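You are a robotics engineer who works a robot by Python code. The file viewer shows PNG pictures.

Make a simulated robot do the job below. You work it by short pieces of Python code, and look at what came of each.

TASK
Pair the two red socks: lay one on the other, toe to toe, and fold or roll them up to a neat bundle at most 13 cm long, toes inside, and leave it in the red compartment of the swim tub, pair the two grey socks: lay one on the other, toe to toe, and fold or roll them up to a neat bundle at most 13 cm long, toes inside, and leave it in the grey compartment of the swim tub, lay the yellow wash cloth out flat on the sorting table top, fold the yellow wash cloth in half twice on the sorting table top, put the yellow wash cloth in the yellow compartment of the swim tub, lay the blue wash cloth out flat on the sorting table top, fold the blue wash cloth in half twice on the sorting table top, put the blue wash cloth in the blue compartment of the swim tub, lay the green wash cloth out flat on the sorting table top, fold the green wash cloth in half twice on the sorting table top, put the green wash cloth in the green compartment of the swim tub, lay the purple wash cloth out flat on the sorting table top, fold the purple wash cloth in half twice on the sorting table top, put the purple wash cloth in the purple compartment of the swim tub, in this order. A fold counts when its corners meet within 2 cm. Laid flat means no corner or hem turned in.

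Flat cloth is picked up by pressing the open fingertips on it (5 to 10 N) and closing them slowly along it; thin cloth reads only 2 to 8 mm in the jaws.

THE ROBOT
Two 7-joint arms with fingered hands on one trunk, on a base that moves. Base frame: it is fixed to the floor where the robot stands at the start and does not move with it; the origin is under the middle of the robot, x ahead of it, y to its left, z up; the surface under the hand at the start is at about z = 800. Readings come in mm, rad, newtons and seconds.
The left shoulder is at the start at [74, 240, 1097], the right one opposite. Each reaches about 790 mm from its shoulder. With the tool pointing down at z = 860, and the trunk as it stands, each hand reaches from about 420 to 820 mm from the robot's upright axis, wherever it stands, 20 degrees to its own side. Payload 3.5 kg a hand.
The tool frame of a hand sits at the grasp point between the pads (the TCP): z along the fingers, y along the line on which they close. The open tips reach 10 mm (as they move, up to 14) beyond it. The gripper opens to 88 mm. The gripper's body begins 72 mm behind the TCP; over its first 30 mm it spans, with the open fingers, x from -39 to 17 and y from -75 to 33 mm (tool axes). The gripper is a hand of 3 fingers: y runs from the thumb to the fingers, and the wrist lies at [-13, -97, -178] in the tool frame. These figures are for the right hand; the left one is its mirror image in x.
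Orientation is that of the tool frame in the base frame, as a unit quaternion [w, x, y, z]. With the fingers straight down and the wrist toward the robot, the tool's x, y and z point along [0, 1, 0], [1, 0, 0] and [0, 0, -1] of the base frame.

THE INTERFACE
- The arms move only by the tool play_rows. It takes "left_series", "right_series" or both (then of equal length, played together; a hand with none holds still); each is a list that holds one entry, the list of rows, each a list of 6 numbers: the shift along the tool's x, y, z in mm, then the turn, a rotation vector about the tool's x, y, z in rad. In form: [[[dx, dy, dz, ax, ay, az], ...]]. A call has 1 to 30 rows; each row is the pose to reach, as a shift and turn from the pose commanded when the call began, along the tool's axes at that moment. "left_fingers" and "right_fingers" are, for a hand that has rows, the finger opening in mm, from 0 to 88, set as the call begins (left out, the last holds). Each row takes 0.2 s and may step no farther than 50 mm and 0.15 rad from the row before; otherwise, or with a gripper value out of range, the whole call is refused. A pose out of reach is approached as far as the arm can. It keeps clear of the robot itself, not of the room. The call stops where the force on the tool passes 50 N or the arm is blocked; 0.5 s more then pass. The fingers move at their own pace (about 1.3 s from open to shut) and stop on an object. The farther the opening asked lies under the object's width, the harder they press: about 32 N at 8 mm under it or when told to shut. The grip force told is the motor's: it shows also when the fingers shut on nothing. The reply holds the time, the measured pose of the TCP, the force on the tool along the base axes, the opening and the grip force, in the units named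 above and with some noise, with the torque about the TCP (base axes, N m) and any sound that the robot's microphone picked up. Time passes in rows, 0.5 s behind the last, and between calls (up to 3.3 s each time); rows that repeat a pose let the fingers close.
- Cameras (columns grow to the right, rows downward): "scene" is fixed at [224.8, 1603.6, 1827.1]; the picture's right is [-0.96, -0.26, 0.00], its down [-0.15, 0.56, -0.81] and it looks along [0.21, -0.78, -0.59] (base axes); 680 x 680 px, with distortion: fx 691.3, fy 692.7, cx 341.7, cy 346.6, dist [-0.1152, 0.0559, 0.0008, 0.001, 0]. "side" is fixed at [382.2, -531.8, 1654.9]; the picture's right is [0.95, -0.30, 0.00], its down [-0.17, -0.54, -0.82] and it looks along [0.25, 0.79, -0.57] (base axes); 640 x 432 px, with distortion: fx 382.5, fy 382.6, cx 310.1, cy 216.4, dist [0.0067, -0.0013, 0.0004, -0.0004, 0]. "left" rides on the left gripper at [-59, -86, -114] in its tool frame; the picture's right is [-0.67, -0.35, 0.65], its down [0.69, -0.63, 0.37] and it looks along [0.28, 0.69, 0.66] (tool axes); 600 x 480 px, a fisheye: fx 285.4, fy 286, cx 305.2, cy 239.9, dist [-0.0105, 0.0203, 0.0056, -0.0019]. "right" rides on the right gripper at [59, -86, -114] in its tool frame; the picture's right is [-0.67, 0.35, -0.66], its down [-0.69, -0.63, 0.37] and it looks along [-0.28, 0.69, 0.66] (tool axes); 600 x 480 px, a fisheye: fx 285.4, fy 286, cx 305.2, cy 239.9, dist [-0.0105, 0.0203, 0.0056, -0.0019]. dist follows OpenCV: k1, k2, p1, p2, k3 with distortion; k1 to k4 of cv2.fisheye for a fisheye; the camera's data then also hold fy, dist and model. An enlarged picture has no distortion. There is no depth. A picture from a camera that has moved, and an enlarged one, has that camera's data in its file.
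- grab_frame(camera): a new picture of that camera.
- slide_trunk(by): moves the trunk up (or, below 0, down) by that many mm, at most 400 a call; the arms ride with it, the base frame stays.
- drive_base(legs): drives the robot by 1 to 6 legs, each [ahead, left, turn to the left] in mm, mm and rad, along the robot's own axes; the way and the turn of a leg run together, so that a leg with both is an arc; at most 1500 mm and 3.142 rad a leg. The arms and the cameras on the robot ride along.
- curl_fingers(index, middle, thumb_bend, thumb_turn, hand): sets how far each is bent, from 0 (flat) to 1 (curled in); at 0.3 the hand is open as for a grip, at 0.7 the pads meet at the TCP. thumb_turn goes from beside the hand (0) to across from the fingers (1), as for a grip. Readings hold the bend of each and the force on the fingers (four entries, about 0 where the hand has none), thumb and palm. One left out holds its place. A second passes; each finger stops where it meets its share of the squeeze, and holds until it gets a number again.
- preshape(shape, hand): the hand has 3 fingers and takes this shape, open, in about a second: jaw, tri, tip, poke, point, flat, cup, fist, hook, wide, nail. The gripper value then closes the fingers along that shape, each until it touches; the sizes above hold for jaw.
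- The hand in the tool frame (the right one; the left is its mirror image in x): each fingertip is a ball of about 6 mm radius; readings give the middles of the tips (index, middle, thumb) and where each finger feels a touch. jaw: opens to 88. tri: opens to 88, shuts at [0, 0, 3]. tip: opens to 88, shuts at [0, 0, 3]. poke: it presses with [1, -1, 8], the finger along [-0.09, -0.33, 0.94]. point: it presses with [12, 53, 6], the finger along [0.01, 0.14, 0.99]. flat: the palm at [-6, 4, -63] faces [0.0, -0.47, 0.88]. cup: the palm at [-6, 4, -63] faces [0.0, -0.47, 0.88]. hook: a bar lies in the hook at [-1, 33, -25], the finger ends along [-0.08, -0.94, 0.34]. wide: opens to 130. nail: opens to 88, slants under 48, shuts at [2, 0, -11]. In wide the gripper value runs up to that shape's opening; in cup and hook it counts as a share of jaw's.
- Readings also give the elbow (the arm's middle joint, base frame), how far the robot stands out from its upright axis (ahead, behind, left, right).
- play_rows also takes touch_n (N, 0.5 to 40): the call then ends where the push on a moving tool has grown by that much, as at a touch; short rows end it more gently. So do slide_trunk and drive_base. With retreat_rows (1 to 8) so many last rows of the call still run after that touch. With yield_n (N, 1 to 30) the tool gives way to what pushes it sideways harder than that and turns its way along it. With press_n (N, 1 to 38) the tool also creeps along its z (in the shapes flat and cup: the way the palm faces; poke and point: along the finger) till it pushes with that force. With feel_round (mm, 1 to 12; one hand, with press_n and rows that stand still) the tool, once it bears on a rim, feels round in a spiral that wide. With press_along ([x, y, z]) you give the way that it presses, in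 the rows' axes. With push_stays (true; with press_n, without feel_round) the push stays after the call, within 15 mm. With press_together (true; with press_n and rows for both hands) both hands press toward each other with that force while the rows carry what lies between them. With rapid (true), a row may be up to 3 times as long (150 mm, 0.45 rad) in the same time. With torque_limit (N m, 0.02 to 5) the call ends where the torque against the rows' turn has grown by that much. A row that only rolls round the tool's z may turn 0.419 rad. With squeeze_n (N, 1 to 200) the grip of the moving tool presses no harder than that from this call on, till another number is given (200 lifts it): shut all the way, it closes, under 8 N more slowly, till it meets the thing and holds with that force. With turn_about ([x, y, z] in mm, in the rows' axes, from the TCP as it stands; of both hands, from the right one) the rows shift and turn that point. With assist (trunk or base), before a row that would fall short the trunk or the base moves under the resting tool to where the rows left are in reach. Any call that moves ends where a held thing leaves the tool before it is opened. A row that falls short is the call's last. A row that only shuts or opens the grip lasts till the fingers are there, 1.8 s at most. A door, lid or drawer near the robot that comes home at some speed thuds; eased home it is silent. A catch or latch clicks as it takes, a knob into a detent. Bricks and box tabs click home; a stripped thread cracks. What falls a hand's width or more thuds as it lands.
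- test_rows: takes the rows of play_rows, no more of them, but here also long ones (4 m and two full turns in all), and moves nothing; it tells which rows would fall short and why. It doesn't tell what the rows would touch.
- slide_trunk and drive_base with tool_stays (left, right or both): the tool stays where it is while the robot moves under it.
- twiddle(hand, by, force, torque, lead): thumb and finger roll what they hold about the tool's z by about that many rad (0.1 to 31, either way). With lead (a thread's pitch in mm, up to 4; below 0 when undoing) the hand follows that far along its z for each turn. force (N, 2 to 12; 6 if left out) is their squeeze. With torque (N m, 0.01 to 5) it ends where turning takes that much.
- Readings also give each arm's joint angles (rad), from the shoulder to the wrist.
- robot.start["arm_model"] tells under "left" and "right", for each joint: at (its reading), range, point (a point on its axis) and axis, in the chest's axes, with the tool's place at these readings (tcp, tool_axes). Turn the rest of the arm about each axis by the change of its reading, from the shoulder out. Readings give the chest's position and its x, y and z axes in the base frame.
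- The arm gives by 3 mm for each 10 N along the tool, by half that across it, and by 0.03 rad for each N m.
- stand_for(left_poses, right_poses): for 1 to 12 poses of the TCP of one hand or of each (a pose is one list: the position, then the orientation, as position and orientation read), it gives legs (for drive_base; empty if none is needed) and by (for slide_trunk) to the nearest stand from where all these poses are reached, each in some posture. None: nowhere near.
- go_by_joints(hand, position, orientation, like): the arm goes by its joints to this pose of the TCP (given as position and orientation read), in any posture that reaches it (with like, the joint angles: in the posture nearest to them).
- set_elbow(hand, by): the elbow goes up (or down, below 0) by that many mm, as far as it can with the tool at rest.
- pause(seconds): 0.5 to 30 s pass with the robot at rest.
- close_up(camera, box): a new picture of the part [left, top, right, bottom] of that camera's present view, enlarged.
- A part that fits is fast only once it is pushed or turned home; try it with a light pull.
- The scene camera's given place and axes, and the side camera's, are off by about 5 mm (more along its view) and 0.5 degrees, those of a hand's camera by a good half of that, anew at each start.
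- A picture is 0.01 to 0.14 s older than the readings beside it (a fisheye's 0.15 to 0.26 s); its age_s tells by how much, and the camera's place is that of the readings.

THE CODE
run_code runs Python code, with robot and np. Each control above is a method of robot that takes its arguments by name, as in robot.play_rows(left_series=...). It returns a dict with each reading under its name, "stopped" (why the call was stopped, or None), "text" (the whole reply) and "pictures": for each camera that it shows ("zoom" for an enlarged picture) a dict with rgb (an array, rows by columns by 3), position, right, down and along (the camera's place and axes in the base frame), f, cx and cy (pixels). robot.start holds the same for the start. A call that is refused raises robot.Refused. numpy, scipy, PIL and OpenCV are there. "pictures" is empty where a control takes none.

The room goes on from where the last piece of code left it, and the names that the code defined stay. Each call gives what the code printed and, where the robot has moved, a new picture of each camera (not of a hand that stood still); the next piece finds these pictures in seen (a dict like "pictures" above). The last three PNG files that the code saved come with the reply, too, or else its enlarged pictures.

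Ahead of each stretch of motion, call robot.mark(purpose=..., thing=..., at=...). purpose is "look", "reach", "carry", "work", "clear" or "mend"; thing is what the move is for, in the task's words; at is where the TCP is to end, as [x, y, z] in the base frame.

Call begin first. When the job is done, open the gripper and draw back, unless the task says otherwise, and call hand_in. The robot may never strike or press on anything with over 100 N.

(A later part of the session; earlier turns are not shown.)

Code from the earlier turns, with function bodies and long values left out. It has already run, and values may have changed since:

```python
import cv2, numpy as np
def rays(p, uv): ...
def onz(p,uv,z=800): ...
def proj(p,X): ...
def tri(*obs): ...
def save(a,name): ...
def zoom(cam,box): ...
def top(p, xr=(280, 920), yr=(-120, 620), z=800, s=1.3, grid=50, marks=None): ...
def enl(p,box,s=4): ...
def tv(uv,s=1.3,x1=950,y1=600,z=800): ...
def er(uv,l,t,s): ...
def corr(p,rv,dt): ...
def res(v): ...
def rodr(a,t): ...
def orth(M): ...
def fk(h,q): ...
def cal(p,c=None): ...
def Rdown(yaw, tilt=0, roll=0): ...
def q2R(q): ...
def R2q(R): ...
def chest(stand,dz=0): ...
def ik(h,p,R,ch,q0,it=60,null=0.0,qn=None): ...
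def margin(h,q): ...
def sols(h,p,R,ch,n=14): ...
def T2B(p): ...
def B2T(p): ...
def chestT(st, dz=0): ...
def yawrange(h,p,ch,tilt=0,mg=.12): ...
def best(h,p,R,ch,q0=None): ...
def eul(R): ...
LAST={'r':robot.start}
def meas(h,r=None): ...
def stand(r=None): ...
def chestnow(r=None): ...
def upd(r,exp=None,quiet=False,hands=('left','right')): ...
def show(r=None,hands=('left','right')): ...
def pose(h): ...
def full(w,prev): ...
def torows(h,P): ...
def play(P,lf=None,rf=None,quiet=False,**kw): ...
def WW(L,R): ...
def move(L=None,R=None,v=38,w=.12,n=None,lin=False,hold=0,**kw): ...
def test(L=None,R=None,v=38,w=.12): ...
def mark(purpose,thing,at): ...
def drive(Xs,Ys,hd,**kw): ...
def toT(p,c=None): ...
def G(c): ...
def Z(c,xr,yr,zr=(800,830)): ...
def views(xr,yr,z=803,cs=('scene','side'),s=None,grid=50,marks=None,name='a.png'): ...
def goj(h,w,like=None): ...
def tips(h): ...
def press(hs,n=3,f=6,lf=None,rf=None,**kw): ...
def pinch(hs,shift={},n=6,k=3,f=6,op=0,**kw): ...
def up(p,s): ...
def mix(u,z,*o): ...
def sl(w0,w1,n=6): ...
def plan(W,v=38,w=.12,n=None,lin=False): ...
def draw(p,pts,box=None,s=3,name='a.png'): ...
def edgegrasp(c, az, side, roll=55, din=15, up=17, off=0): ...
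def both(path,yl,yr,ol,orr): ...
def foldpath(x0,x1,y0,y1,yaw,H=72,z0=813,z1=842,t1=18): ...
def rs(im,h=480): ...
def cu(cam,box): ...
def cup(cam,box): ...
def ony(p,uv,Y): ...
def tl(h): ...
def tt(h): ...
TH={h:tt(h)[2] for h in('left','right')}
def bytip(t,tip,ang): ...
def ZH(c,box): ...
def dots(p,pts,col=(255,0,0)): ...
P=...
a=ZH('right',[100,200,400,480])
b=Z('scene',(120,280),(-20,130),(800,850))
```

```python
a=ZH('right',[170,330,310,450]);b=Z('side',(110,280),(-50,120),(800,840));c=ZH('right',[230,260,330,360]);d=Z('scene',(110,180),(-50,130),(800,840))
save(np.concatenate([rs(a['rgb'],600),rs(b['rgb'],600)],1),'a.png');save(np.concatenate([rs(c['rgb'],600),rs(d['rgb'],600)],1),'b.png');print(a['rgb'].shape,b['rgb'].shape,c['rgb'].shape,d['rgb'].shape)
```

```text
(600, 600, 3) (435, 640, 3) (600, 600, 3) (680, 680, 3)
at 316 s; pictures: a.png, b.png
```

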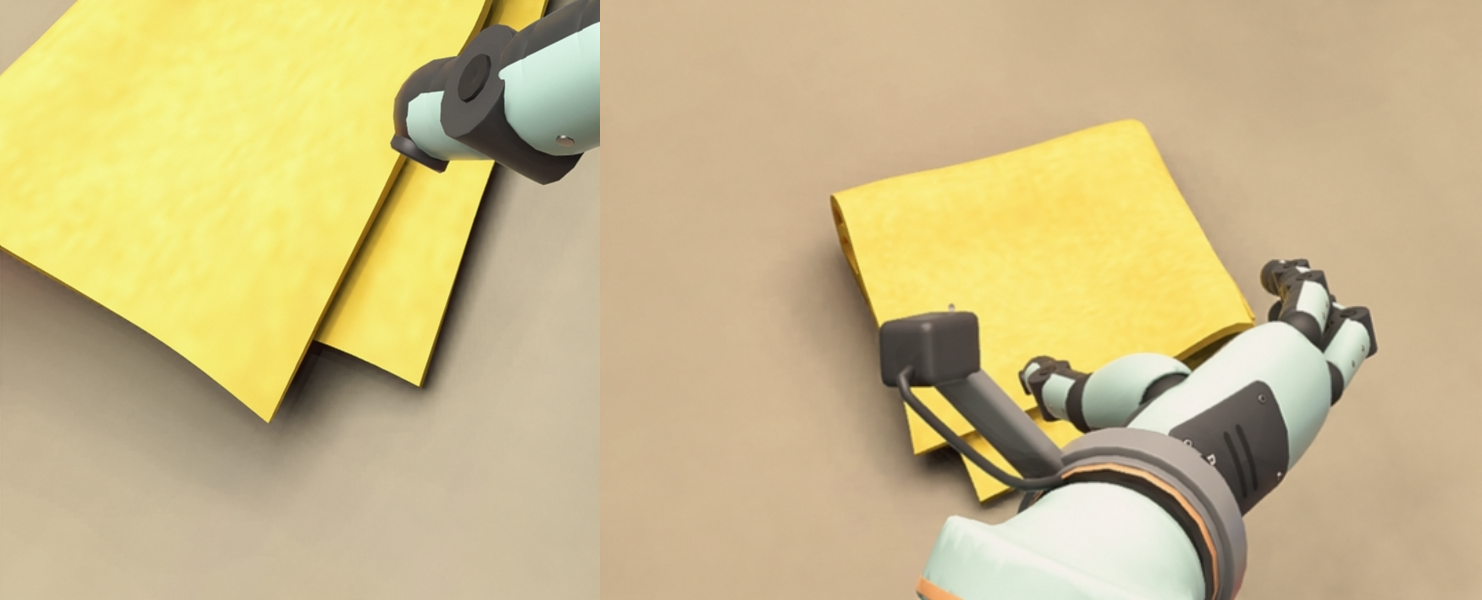

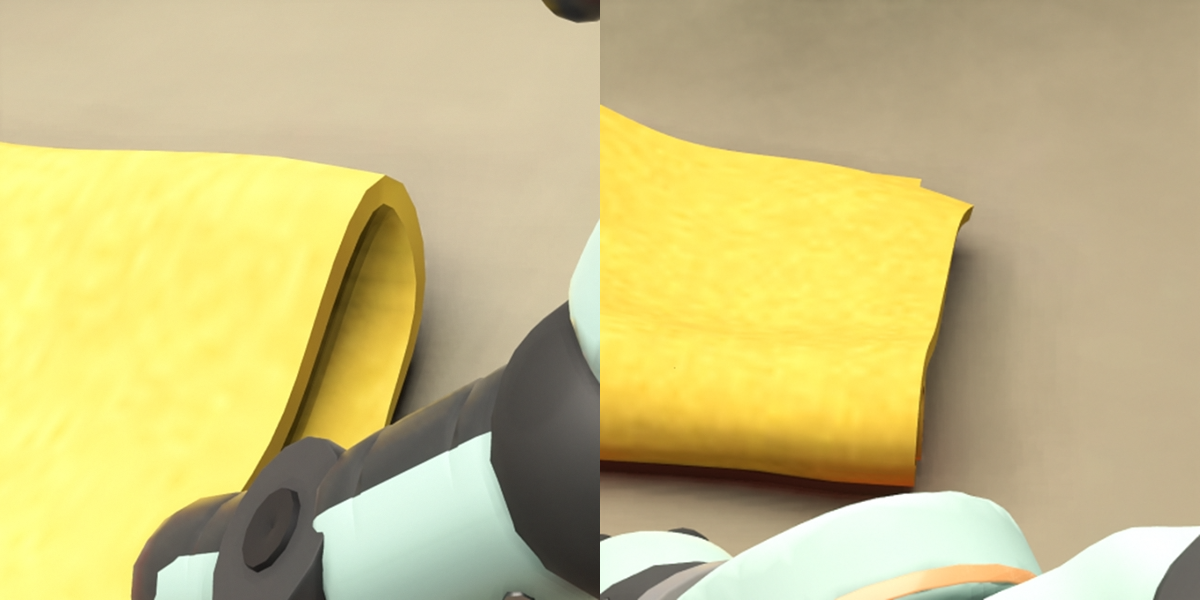

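```python
kb=435/600;kd=680/600
print('top corner',tri((a,(268,421)),(b,((915-600)*kb,454*kb)),(d,((973-600)*kd,208*kd))))
print('3rd corner',tri((a,(420,386)),(b,((981-600)*kb,501*kb)),(d,((921-600)*kd,178*kd))))
e=Z('scene',(120,280),(-40,130),(800,850));f=ZH('right',[100,200,400,480]);save(np.concatenate([rs(e['rgb'],680),rs(f['rgb'],680)],1),'a.png')
print('far end',tri((c,(386,176)),(b,((1253-600)*kb,324*kb))))
print('near spine',tri((b,((832-600)*kb,196*kb)),(d,((916-600)*kd,462*kd))))
ps=views((100,330),(-80,180),z=812,cs=('left','side'),name='b.png')
```

```text
top corner (array([128.6, -12.2, 811.6]), [0.7, 0.7, 0.1])
3rd corner (array([142.9, -35.6, 803.9]), [0.8, 0.8, 0.2])
far end (array([249.3, -30. , 832.2]), [0.4, 0.4])
near spine (array([141.4, 111.1, 820.1]), [1.0, 1.0])
scale 2.923076923076923
at 316 s; pictures: a.png, b.png
```

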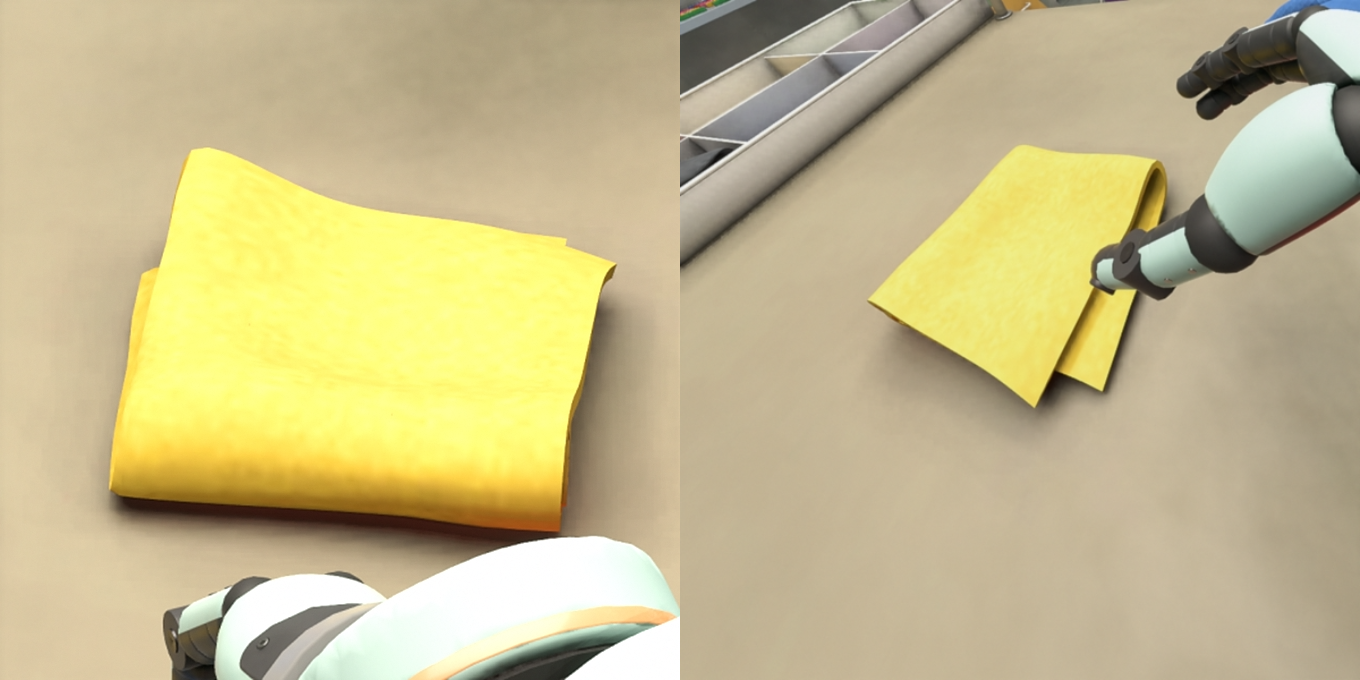

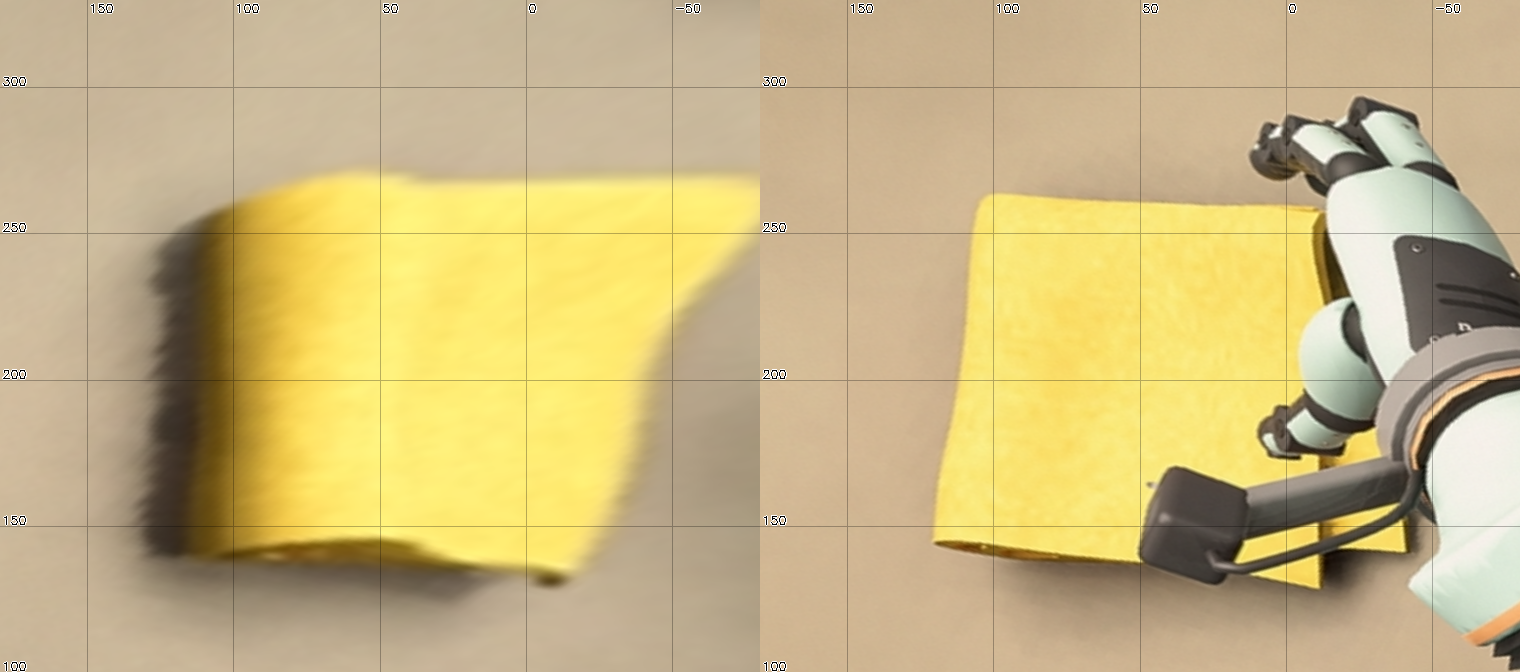

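```python
TH['right']=tt('right')[2];print(TH['right'])
aR=(8,12,55)
mark('mend','yellow wash cloth',(275,-50,820))
R=[bytip(TH['right'],p,aR) for p in[(215,-75,845),(238,-60,811)]]
move(R=R,v=28)
print(tips('right'))
a=ZH('right',[150,250,330,430]);save(dots(a,[tips('right')[2],(238,-38,808),(236,-24,808),(249.3,-30,832.2)]),'a.png')
```

```text
[ -0.2 -42.2   2.3]
t 317.3 stopped: None
  R [281.4 -59.6 819.2] [ 8.  12.1 54.8] F [ 0.7 -1.1 -0.5] open 68.9 grip 0.0 q [ 0.9  1.1 -1.1  1.6 -0.3  0.3  2.3]
  > right joints allow a turn about the tool's z of: [1.047, -1.396]
[[320.4 -48.8 830.2]
 [323.4 -57.2 818.5]
 [240.6 -63.5 808.9]]
at 317 s; pictures: scene, right, side, a.png
```

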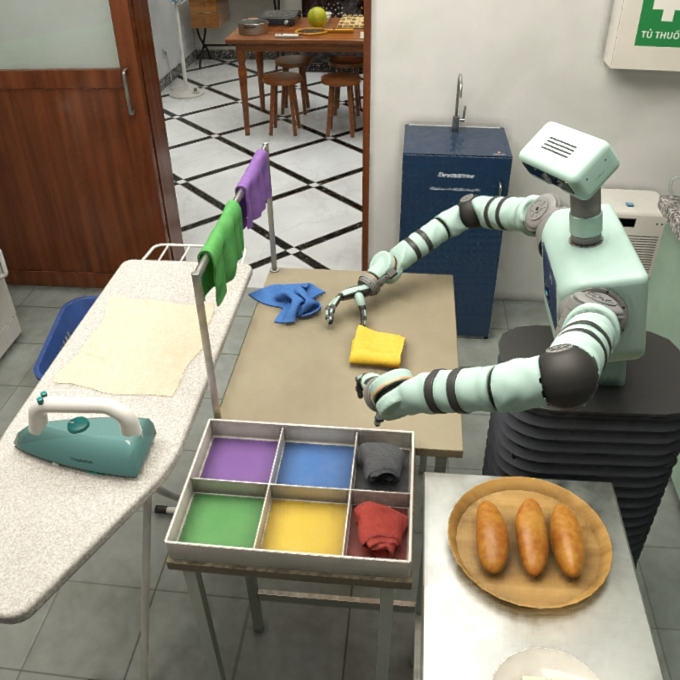

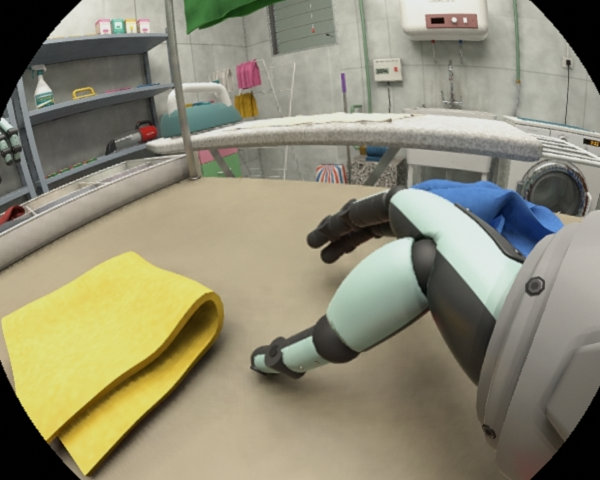

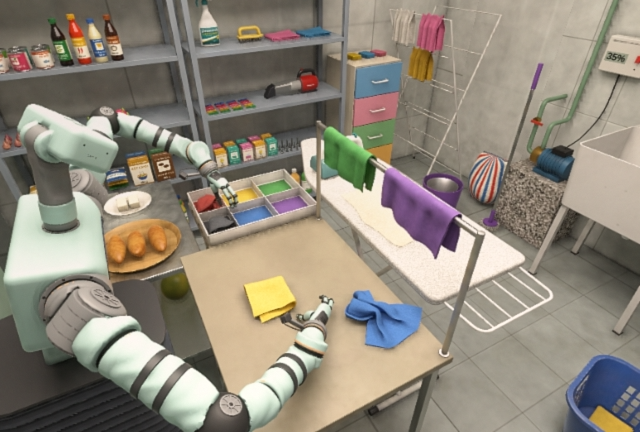

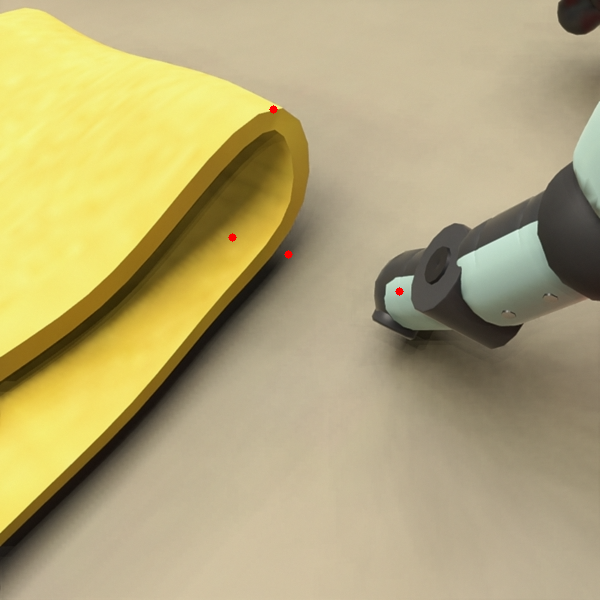

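```python
b=Z('side',(200,275),(-45,0),(800,840));save(rs(b['rgb'],870),'b.png')
for uv in((309,165),(298,212),(268,255),(225,305),(150,390)):print(uv,ony(a,np.array(uv,float),-36))
```

```text
(309, 165) [249.3 -36.  820.5]
(298, 212) [243.9 -36.  812.9]
(268, 255) [235.2 -36.  809.8]
(225, 305) [224.7 -36.  808.1]
(150, 390) [208.8 -36.  805.9]
at 317 s; pictures: b.png
```

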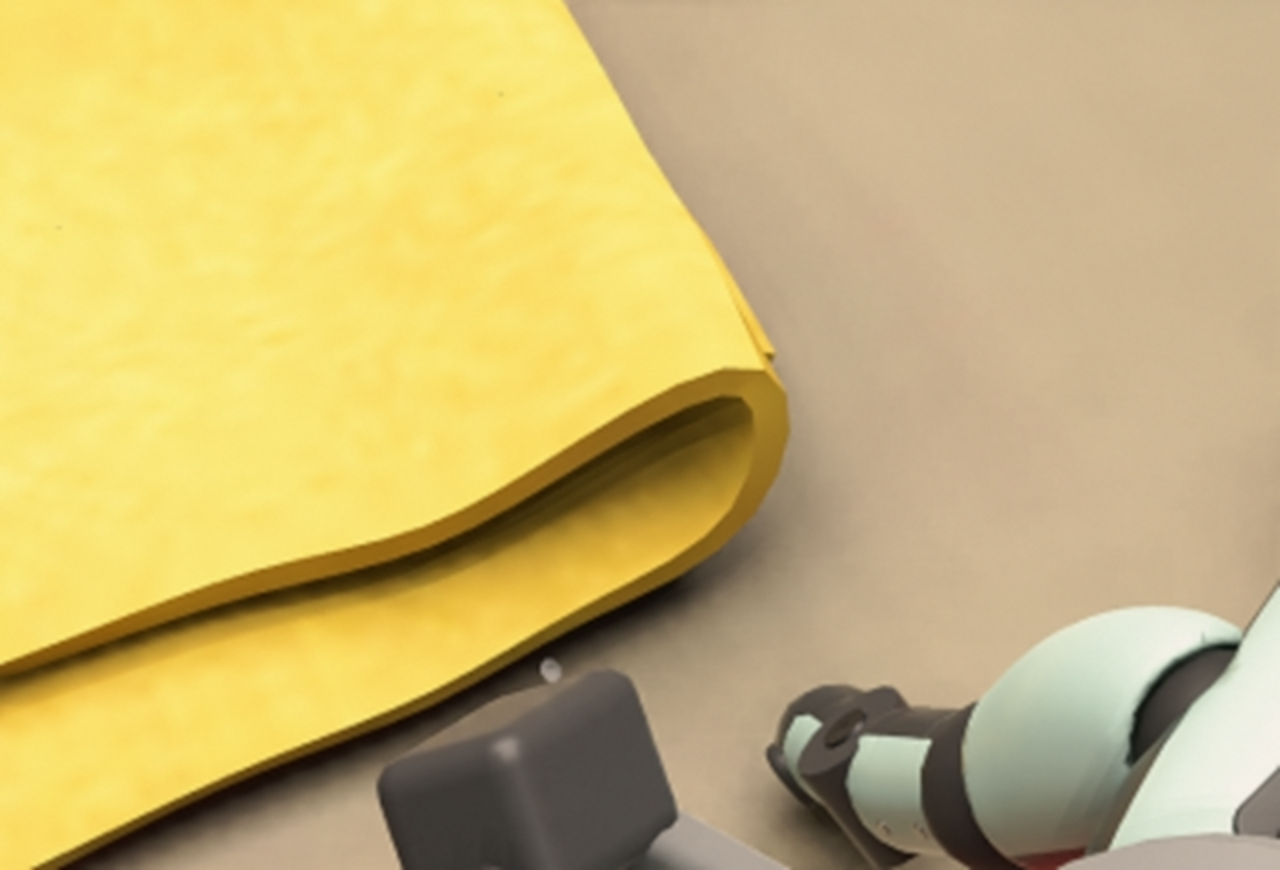

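```python
ins=[(262,-62,829,2,4,60),(255,-46,826,0,0,60),(255,-19,822,0,0,60)]
turn=[(254,-12,850,0,0,50),(255,22,895,0,0,32),(257,80,922,0,0,10),(259,140,918,0,0,-10),(261,190,888,0,0,-27),(263,214,850,0,0,-38)]
test(R=ins+turn,v=25)
print(pose('left'))
```

```text
20 rows: right hand would fall short: row 20 (row 20: the arm would meet the robot's body; short by 7.0 mm and 0.017 rad; the last pose is in reach with the trunk moved by -100.0 mm; with assist the robot looks for a place from which the rows are in reach)
right fingertips at the last pose, as now bent (base frame): [[578.0, 458.0, 846.0], [578.0, 447.0, 855.0], [495.0, 440.0, 850.0]]
[192.8 395.9 934.9 -65.   15.    0. ]
at 317 s; pictures: scene, side
```

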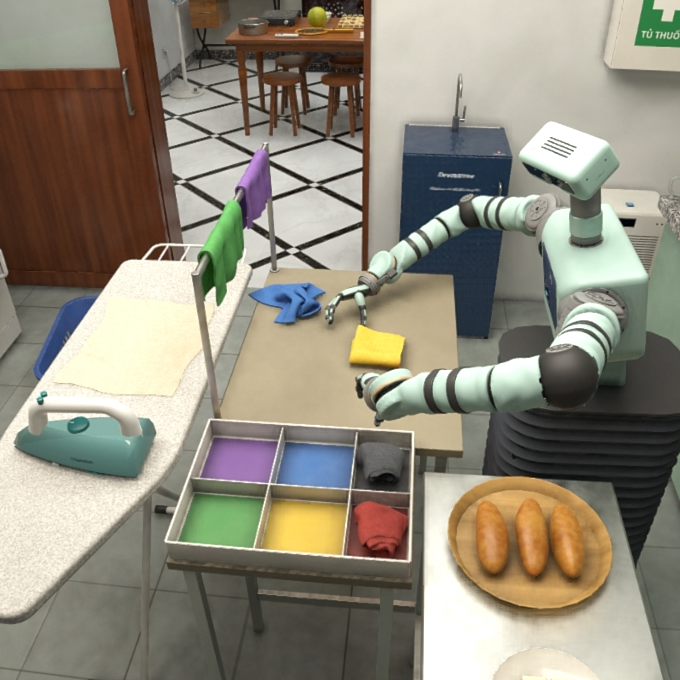

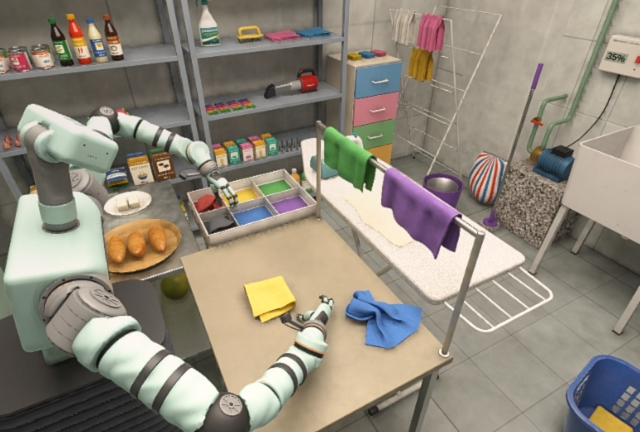

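```python
mark('mend','yellow wash cloth',(255,-19,822))
move(R=[(268,-60,824,4,6,58),(255,-52,826,0,0,60)],rf=22,v=8,hold=1)
print(tips('right'))
a=ZH('right',[170,230,350,410]);t=tips('right')[2];save(dots(a,[t,t+[0,18,-3],t+[0,33,-4]]),'a.png')
```

```text
t 319.0 stopped: None
  R [254.8 -50.7 829.1] [ 0.   0.1 60.2] F [-0.5  1.1  0. ] open 21.1 grip 0.2 q [ 0.9  1.2 -1.2  1.8 -0.1  0.1  2.5]
  > right joints allow a turn about the tool's z of: [0.873, -2.094]
[[271.6 -45.6 831.4]
 [271.4 -52.2 820.2]
 [237.8 -48.7 829. ]]
at 319 s; pictures: scene, right, side, a.png
```

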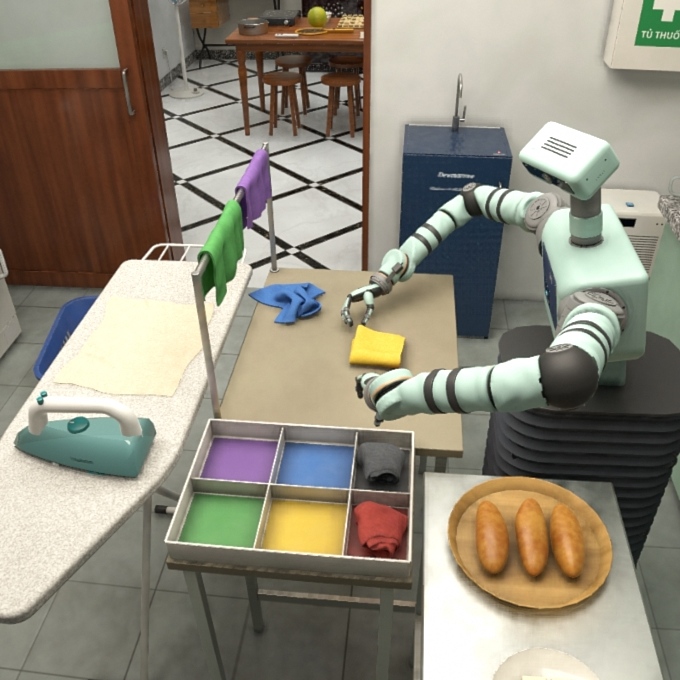

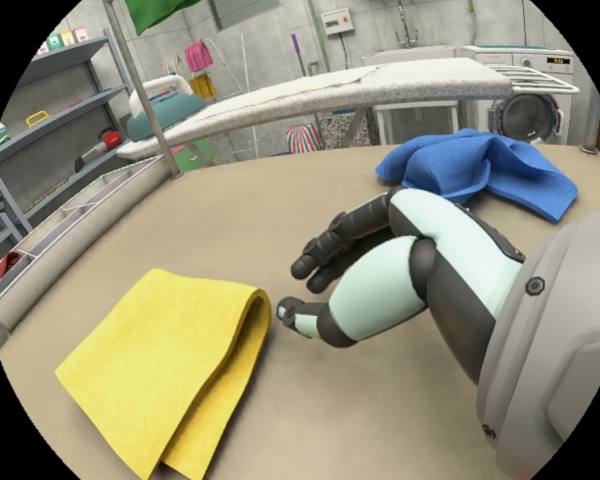

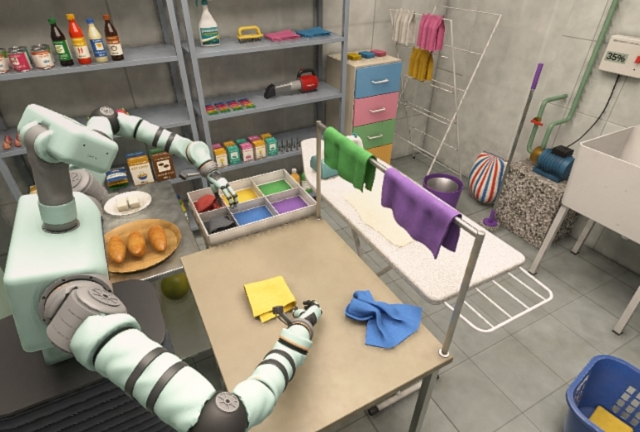

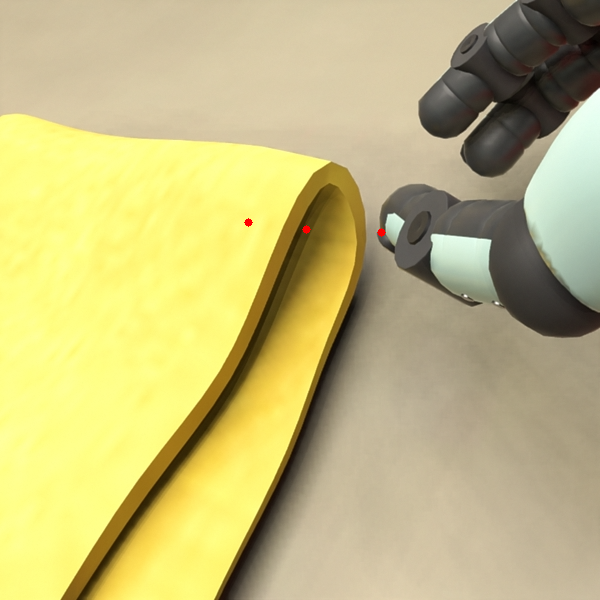

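```python
move(R=[(255,-42,820.5,0,0,60),(255,-21,820,0,0,60)],v=8,quiet=True)
print(tips('right'))
p=pose('right');play({'right':np.array([p+[-1.5*i,0,.7*i,0,0,0] for i in(1,2,3,3)])},rf=0)
print(tt('right'))
a=ZH('right',[170,230,350,410]);b=Z('side',(200,285),(-55,10),(800,850));save(np.concatenate([rs(a['rgb'],560),rs(b['rgb'],560)],1),'a.png')
```

```text
[[270.7 -16.7 823.6]
 [270.9 -23.2 810.8]
 [237.  -19.8 820. ]]
t 321.8 stopped: None
  R [250.1 -20.1 820.7] [ 0.3 -0.  60.1] F [ 0.4  0.4 -0.6] open 0.2 grip 0.0 q [ 1.   1.2 -1.2  1.8 -0.1 -0.   2.5]
  > right joints allow a turn about the tool's z of: [1.047, -2.269]
[[  5.1   6.1   3.9]
 [-10.1   2.7   5.6]
 [  0.9  -9.    3.6]]
at 322 s; pictures: scene, right, side, a.png
```

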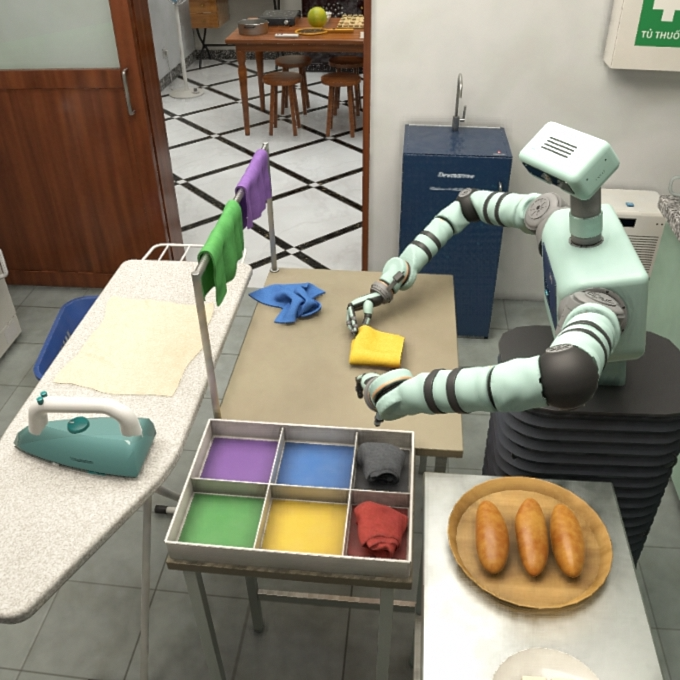

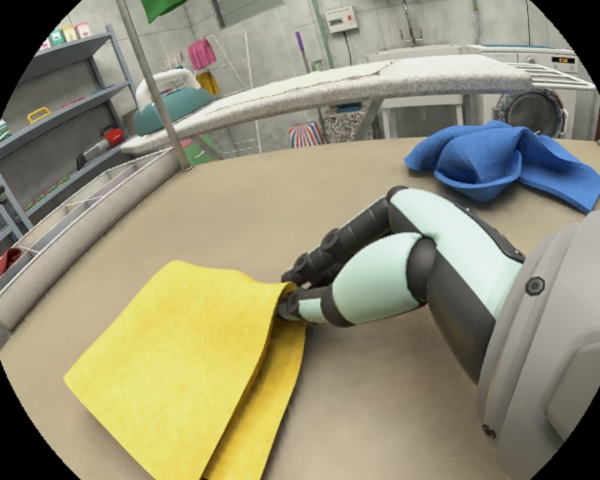

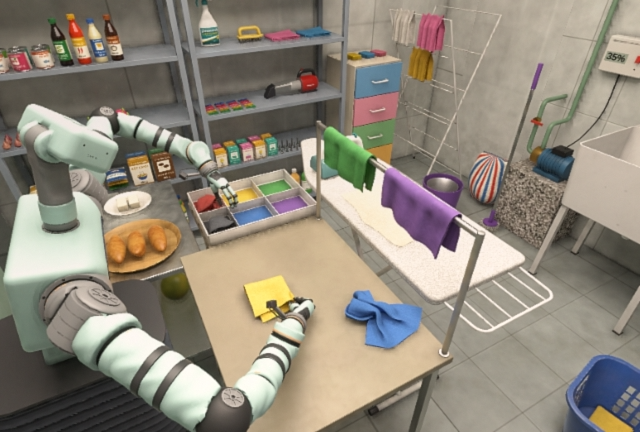

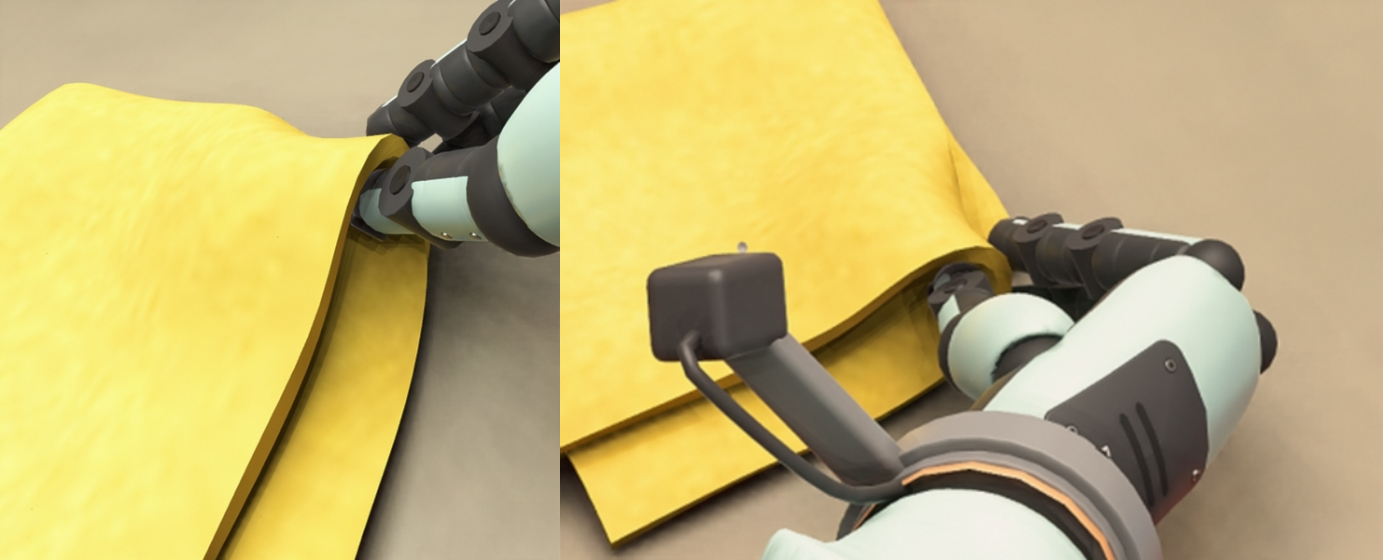

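```python
mark('mend','yellow wash cloth',(262,200,850))
turn=[(251,-9,851,0,0,50),(253,24,892,0,0,33),(256,77,916,0,0,13),(259,133,911,0,0,-6),(262,180,884,0,0,-20),(264,202,850,0,0,-27)]
move(R=turn,v=24,w=.11)
ps=views((100,330),(-60,300),z=808,cs=('scene','side','left','right'))
```

```text
t 326.9 stopped: None
  R [264.4 200.9 846.7] [  0.1  -0.  -27.2] F [ 0.2 -0.   0.2] open 0.2 grip 32.0 q [ 1.8  0.  -1.6  1.   1.6 -1.9  1.9]
  > right joints allow a turn about the tool's z of: [0.349, -1.745]
scale 2.111111111111111
at 327 s; pictures: scene, right, side, a.png
```

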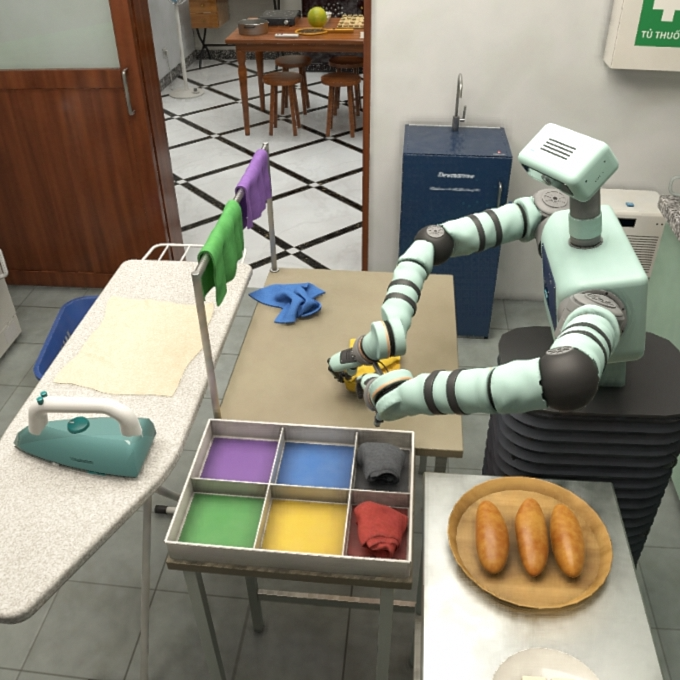

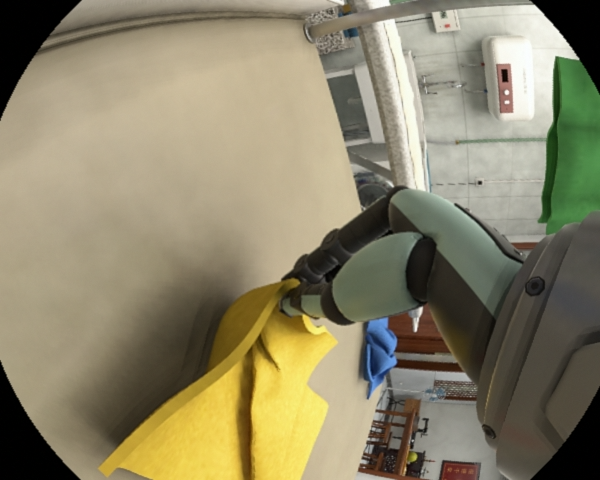

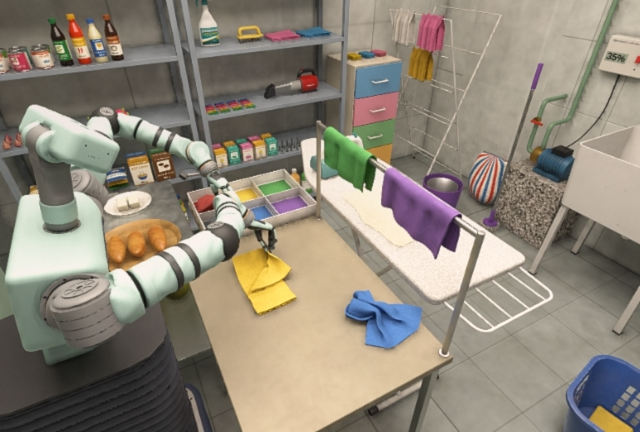

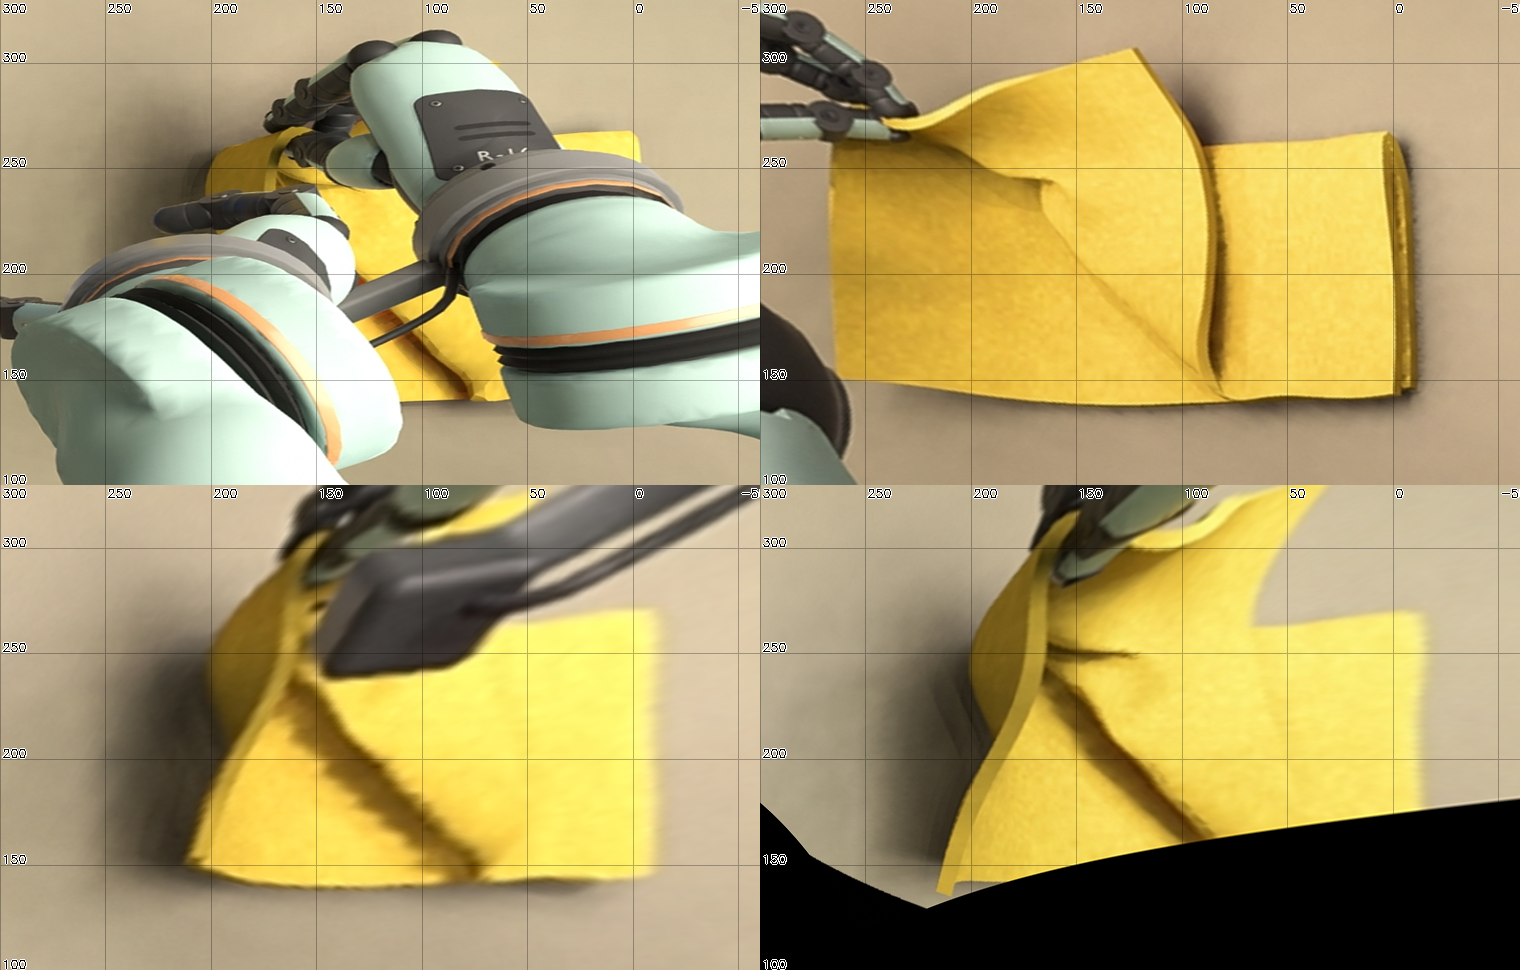

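```python
a=Z('side',(130,320),(-20,250),(800,880));b=ZH('right',[60,230,400,480]);c=ZH('left',[270,100,470,300]);d=Z('scene',(130,320),(-20,250),(800,880))
save(rs(a['rgb'],870),'a.png');save(np.concatenate([b['rgb'],c['rgb']],1) if b['rgb'].shape[0]==c['rgb'].shape[0] else np.concatenate([rs(b['rgb'],600),rs(c['rgb'],600)],1),'b.png');save(d['rgb'],'c.png');print(a['rgb'].shape,b['rgb'].shape,c['rgb'].shape)
```

```text
(435, 640, 3) (600, 600, 3) (600, 600, 3)
at 327 s; pictures: a.png, b.png, c.png
```

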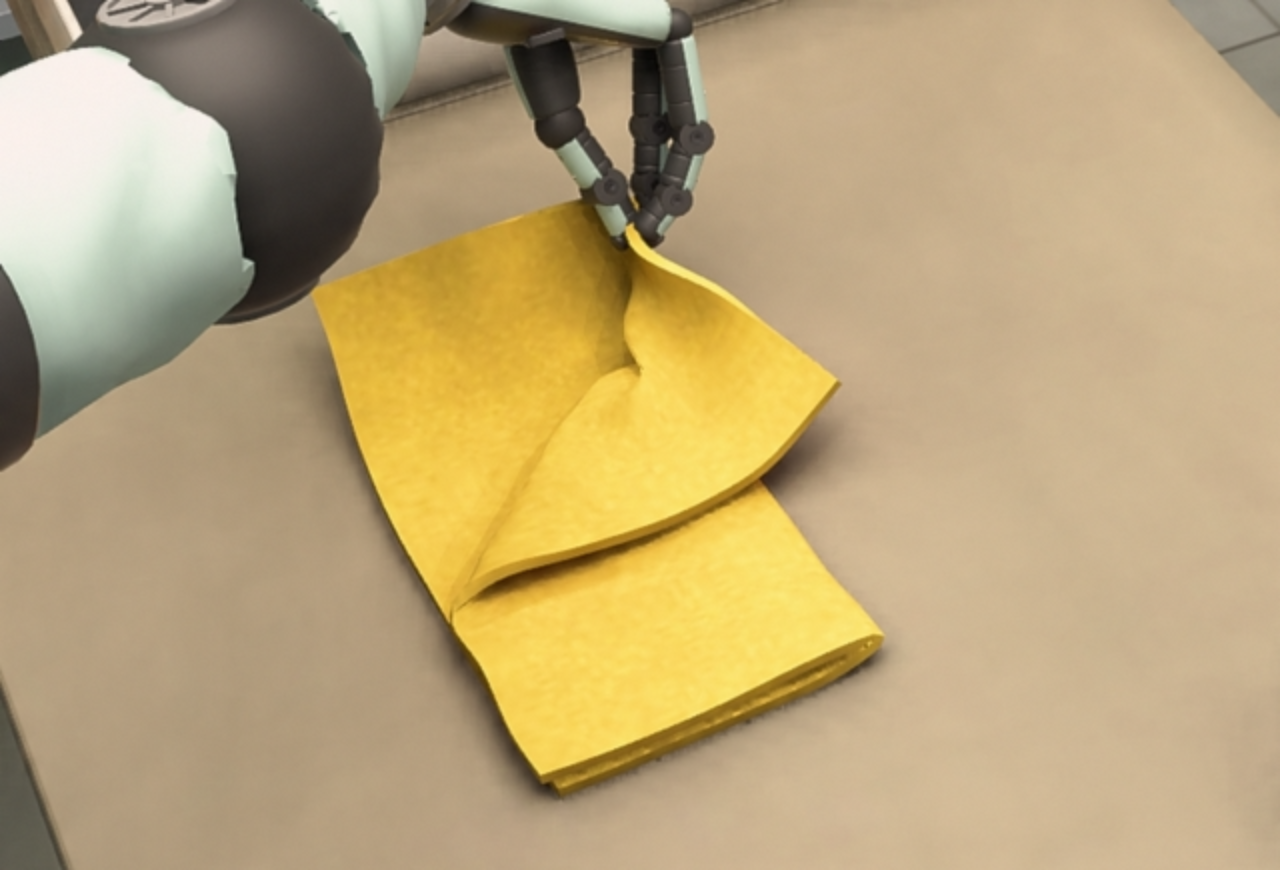

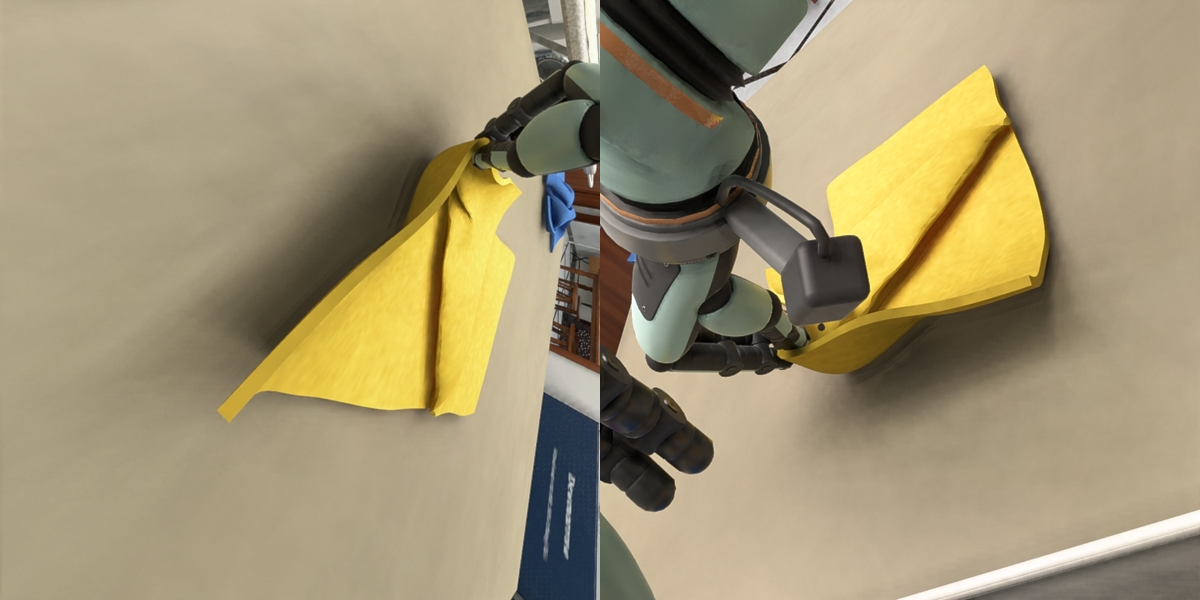

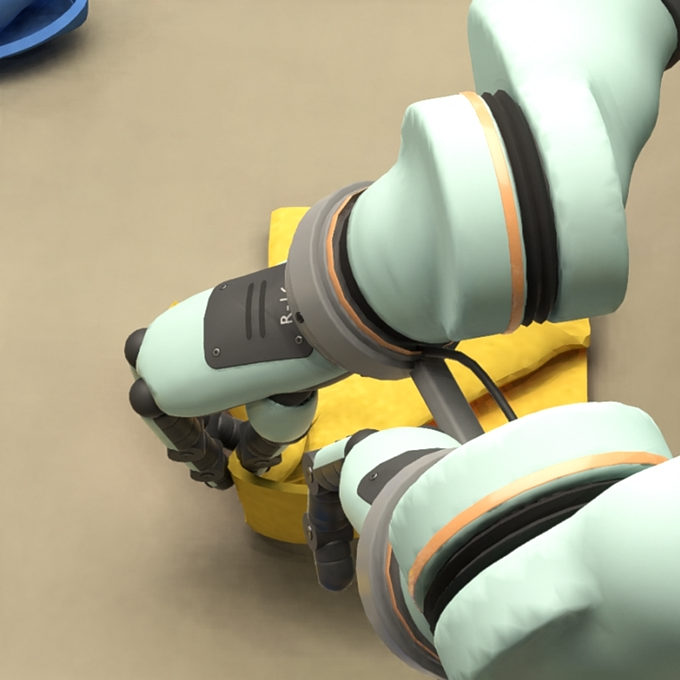

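```python
print('c3',tri((a,(839/2,383/2)),(b,(521,193)),(d,(174,303))))
print('c4',tri((a,(313/2,291/2)),(b,(226,415)),(c,(1035-600,280))))
print('c2',onz(a,(540/2,774/2),809),'c1',onz(a,(561/2,790/2),804.5),'far',onz(a,(881/2,637/2),812))
print('crossing',onz(a,(452/2,612/2),811))
```

```text
c3 (array([296.1,  96.4, 833.9]), [0.4, 1.6, 1.5])
c4 (array([145.6, 233.9, 831.2]), [0.7, 2.0, 2.1])
c2 [143.5  -0.7 809. ] c1 [148.2  -6.2 804.5] far [265.   -1.4 812. ]
crossing [141.9  77.6 811. ]
at 327 s; pictures: none, as the robot has not moved
```

```python
mark('mend','yellow wash cloth',(320,90,880))
move(R=[(267,213,829,0,0,-20)],v=10,quiet=True)
P=plan(WW(None,[(268,216,834,0,0,-19),(270,220,860,0,2,-12),(290,170,905,0,6,10),(325,75,885,2,10,38)]),22,.12)
play(P,rf=50)
a=Z('side',(130,320),(-20,250),(800,880));d=Z('scene',(130,320),(-20,250),(800,880))
save(np.concatenate([rs(a['rgb'],680),d['rgb']],1),'a.png')
```

```text
t 332.1 stopped: None
  R [322.5  74.8 883.4] [ 1.8  9.9 37.8] F [-0.1  0.2 -0.4] open 50.3 grip 0.1 q [ 1.3  0.9 -1.3  1.7  0.8 -0.6  1.9]
  > right joints allow a turn about the tool's z of: [2.094, -2.094]
at 332 s; pictures: scene, right, side, a.png
```

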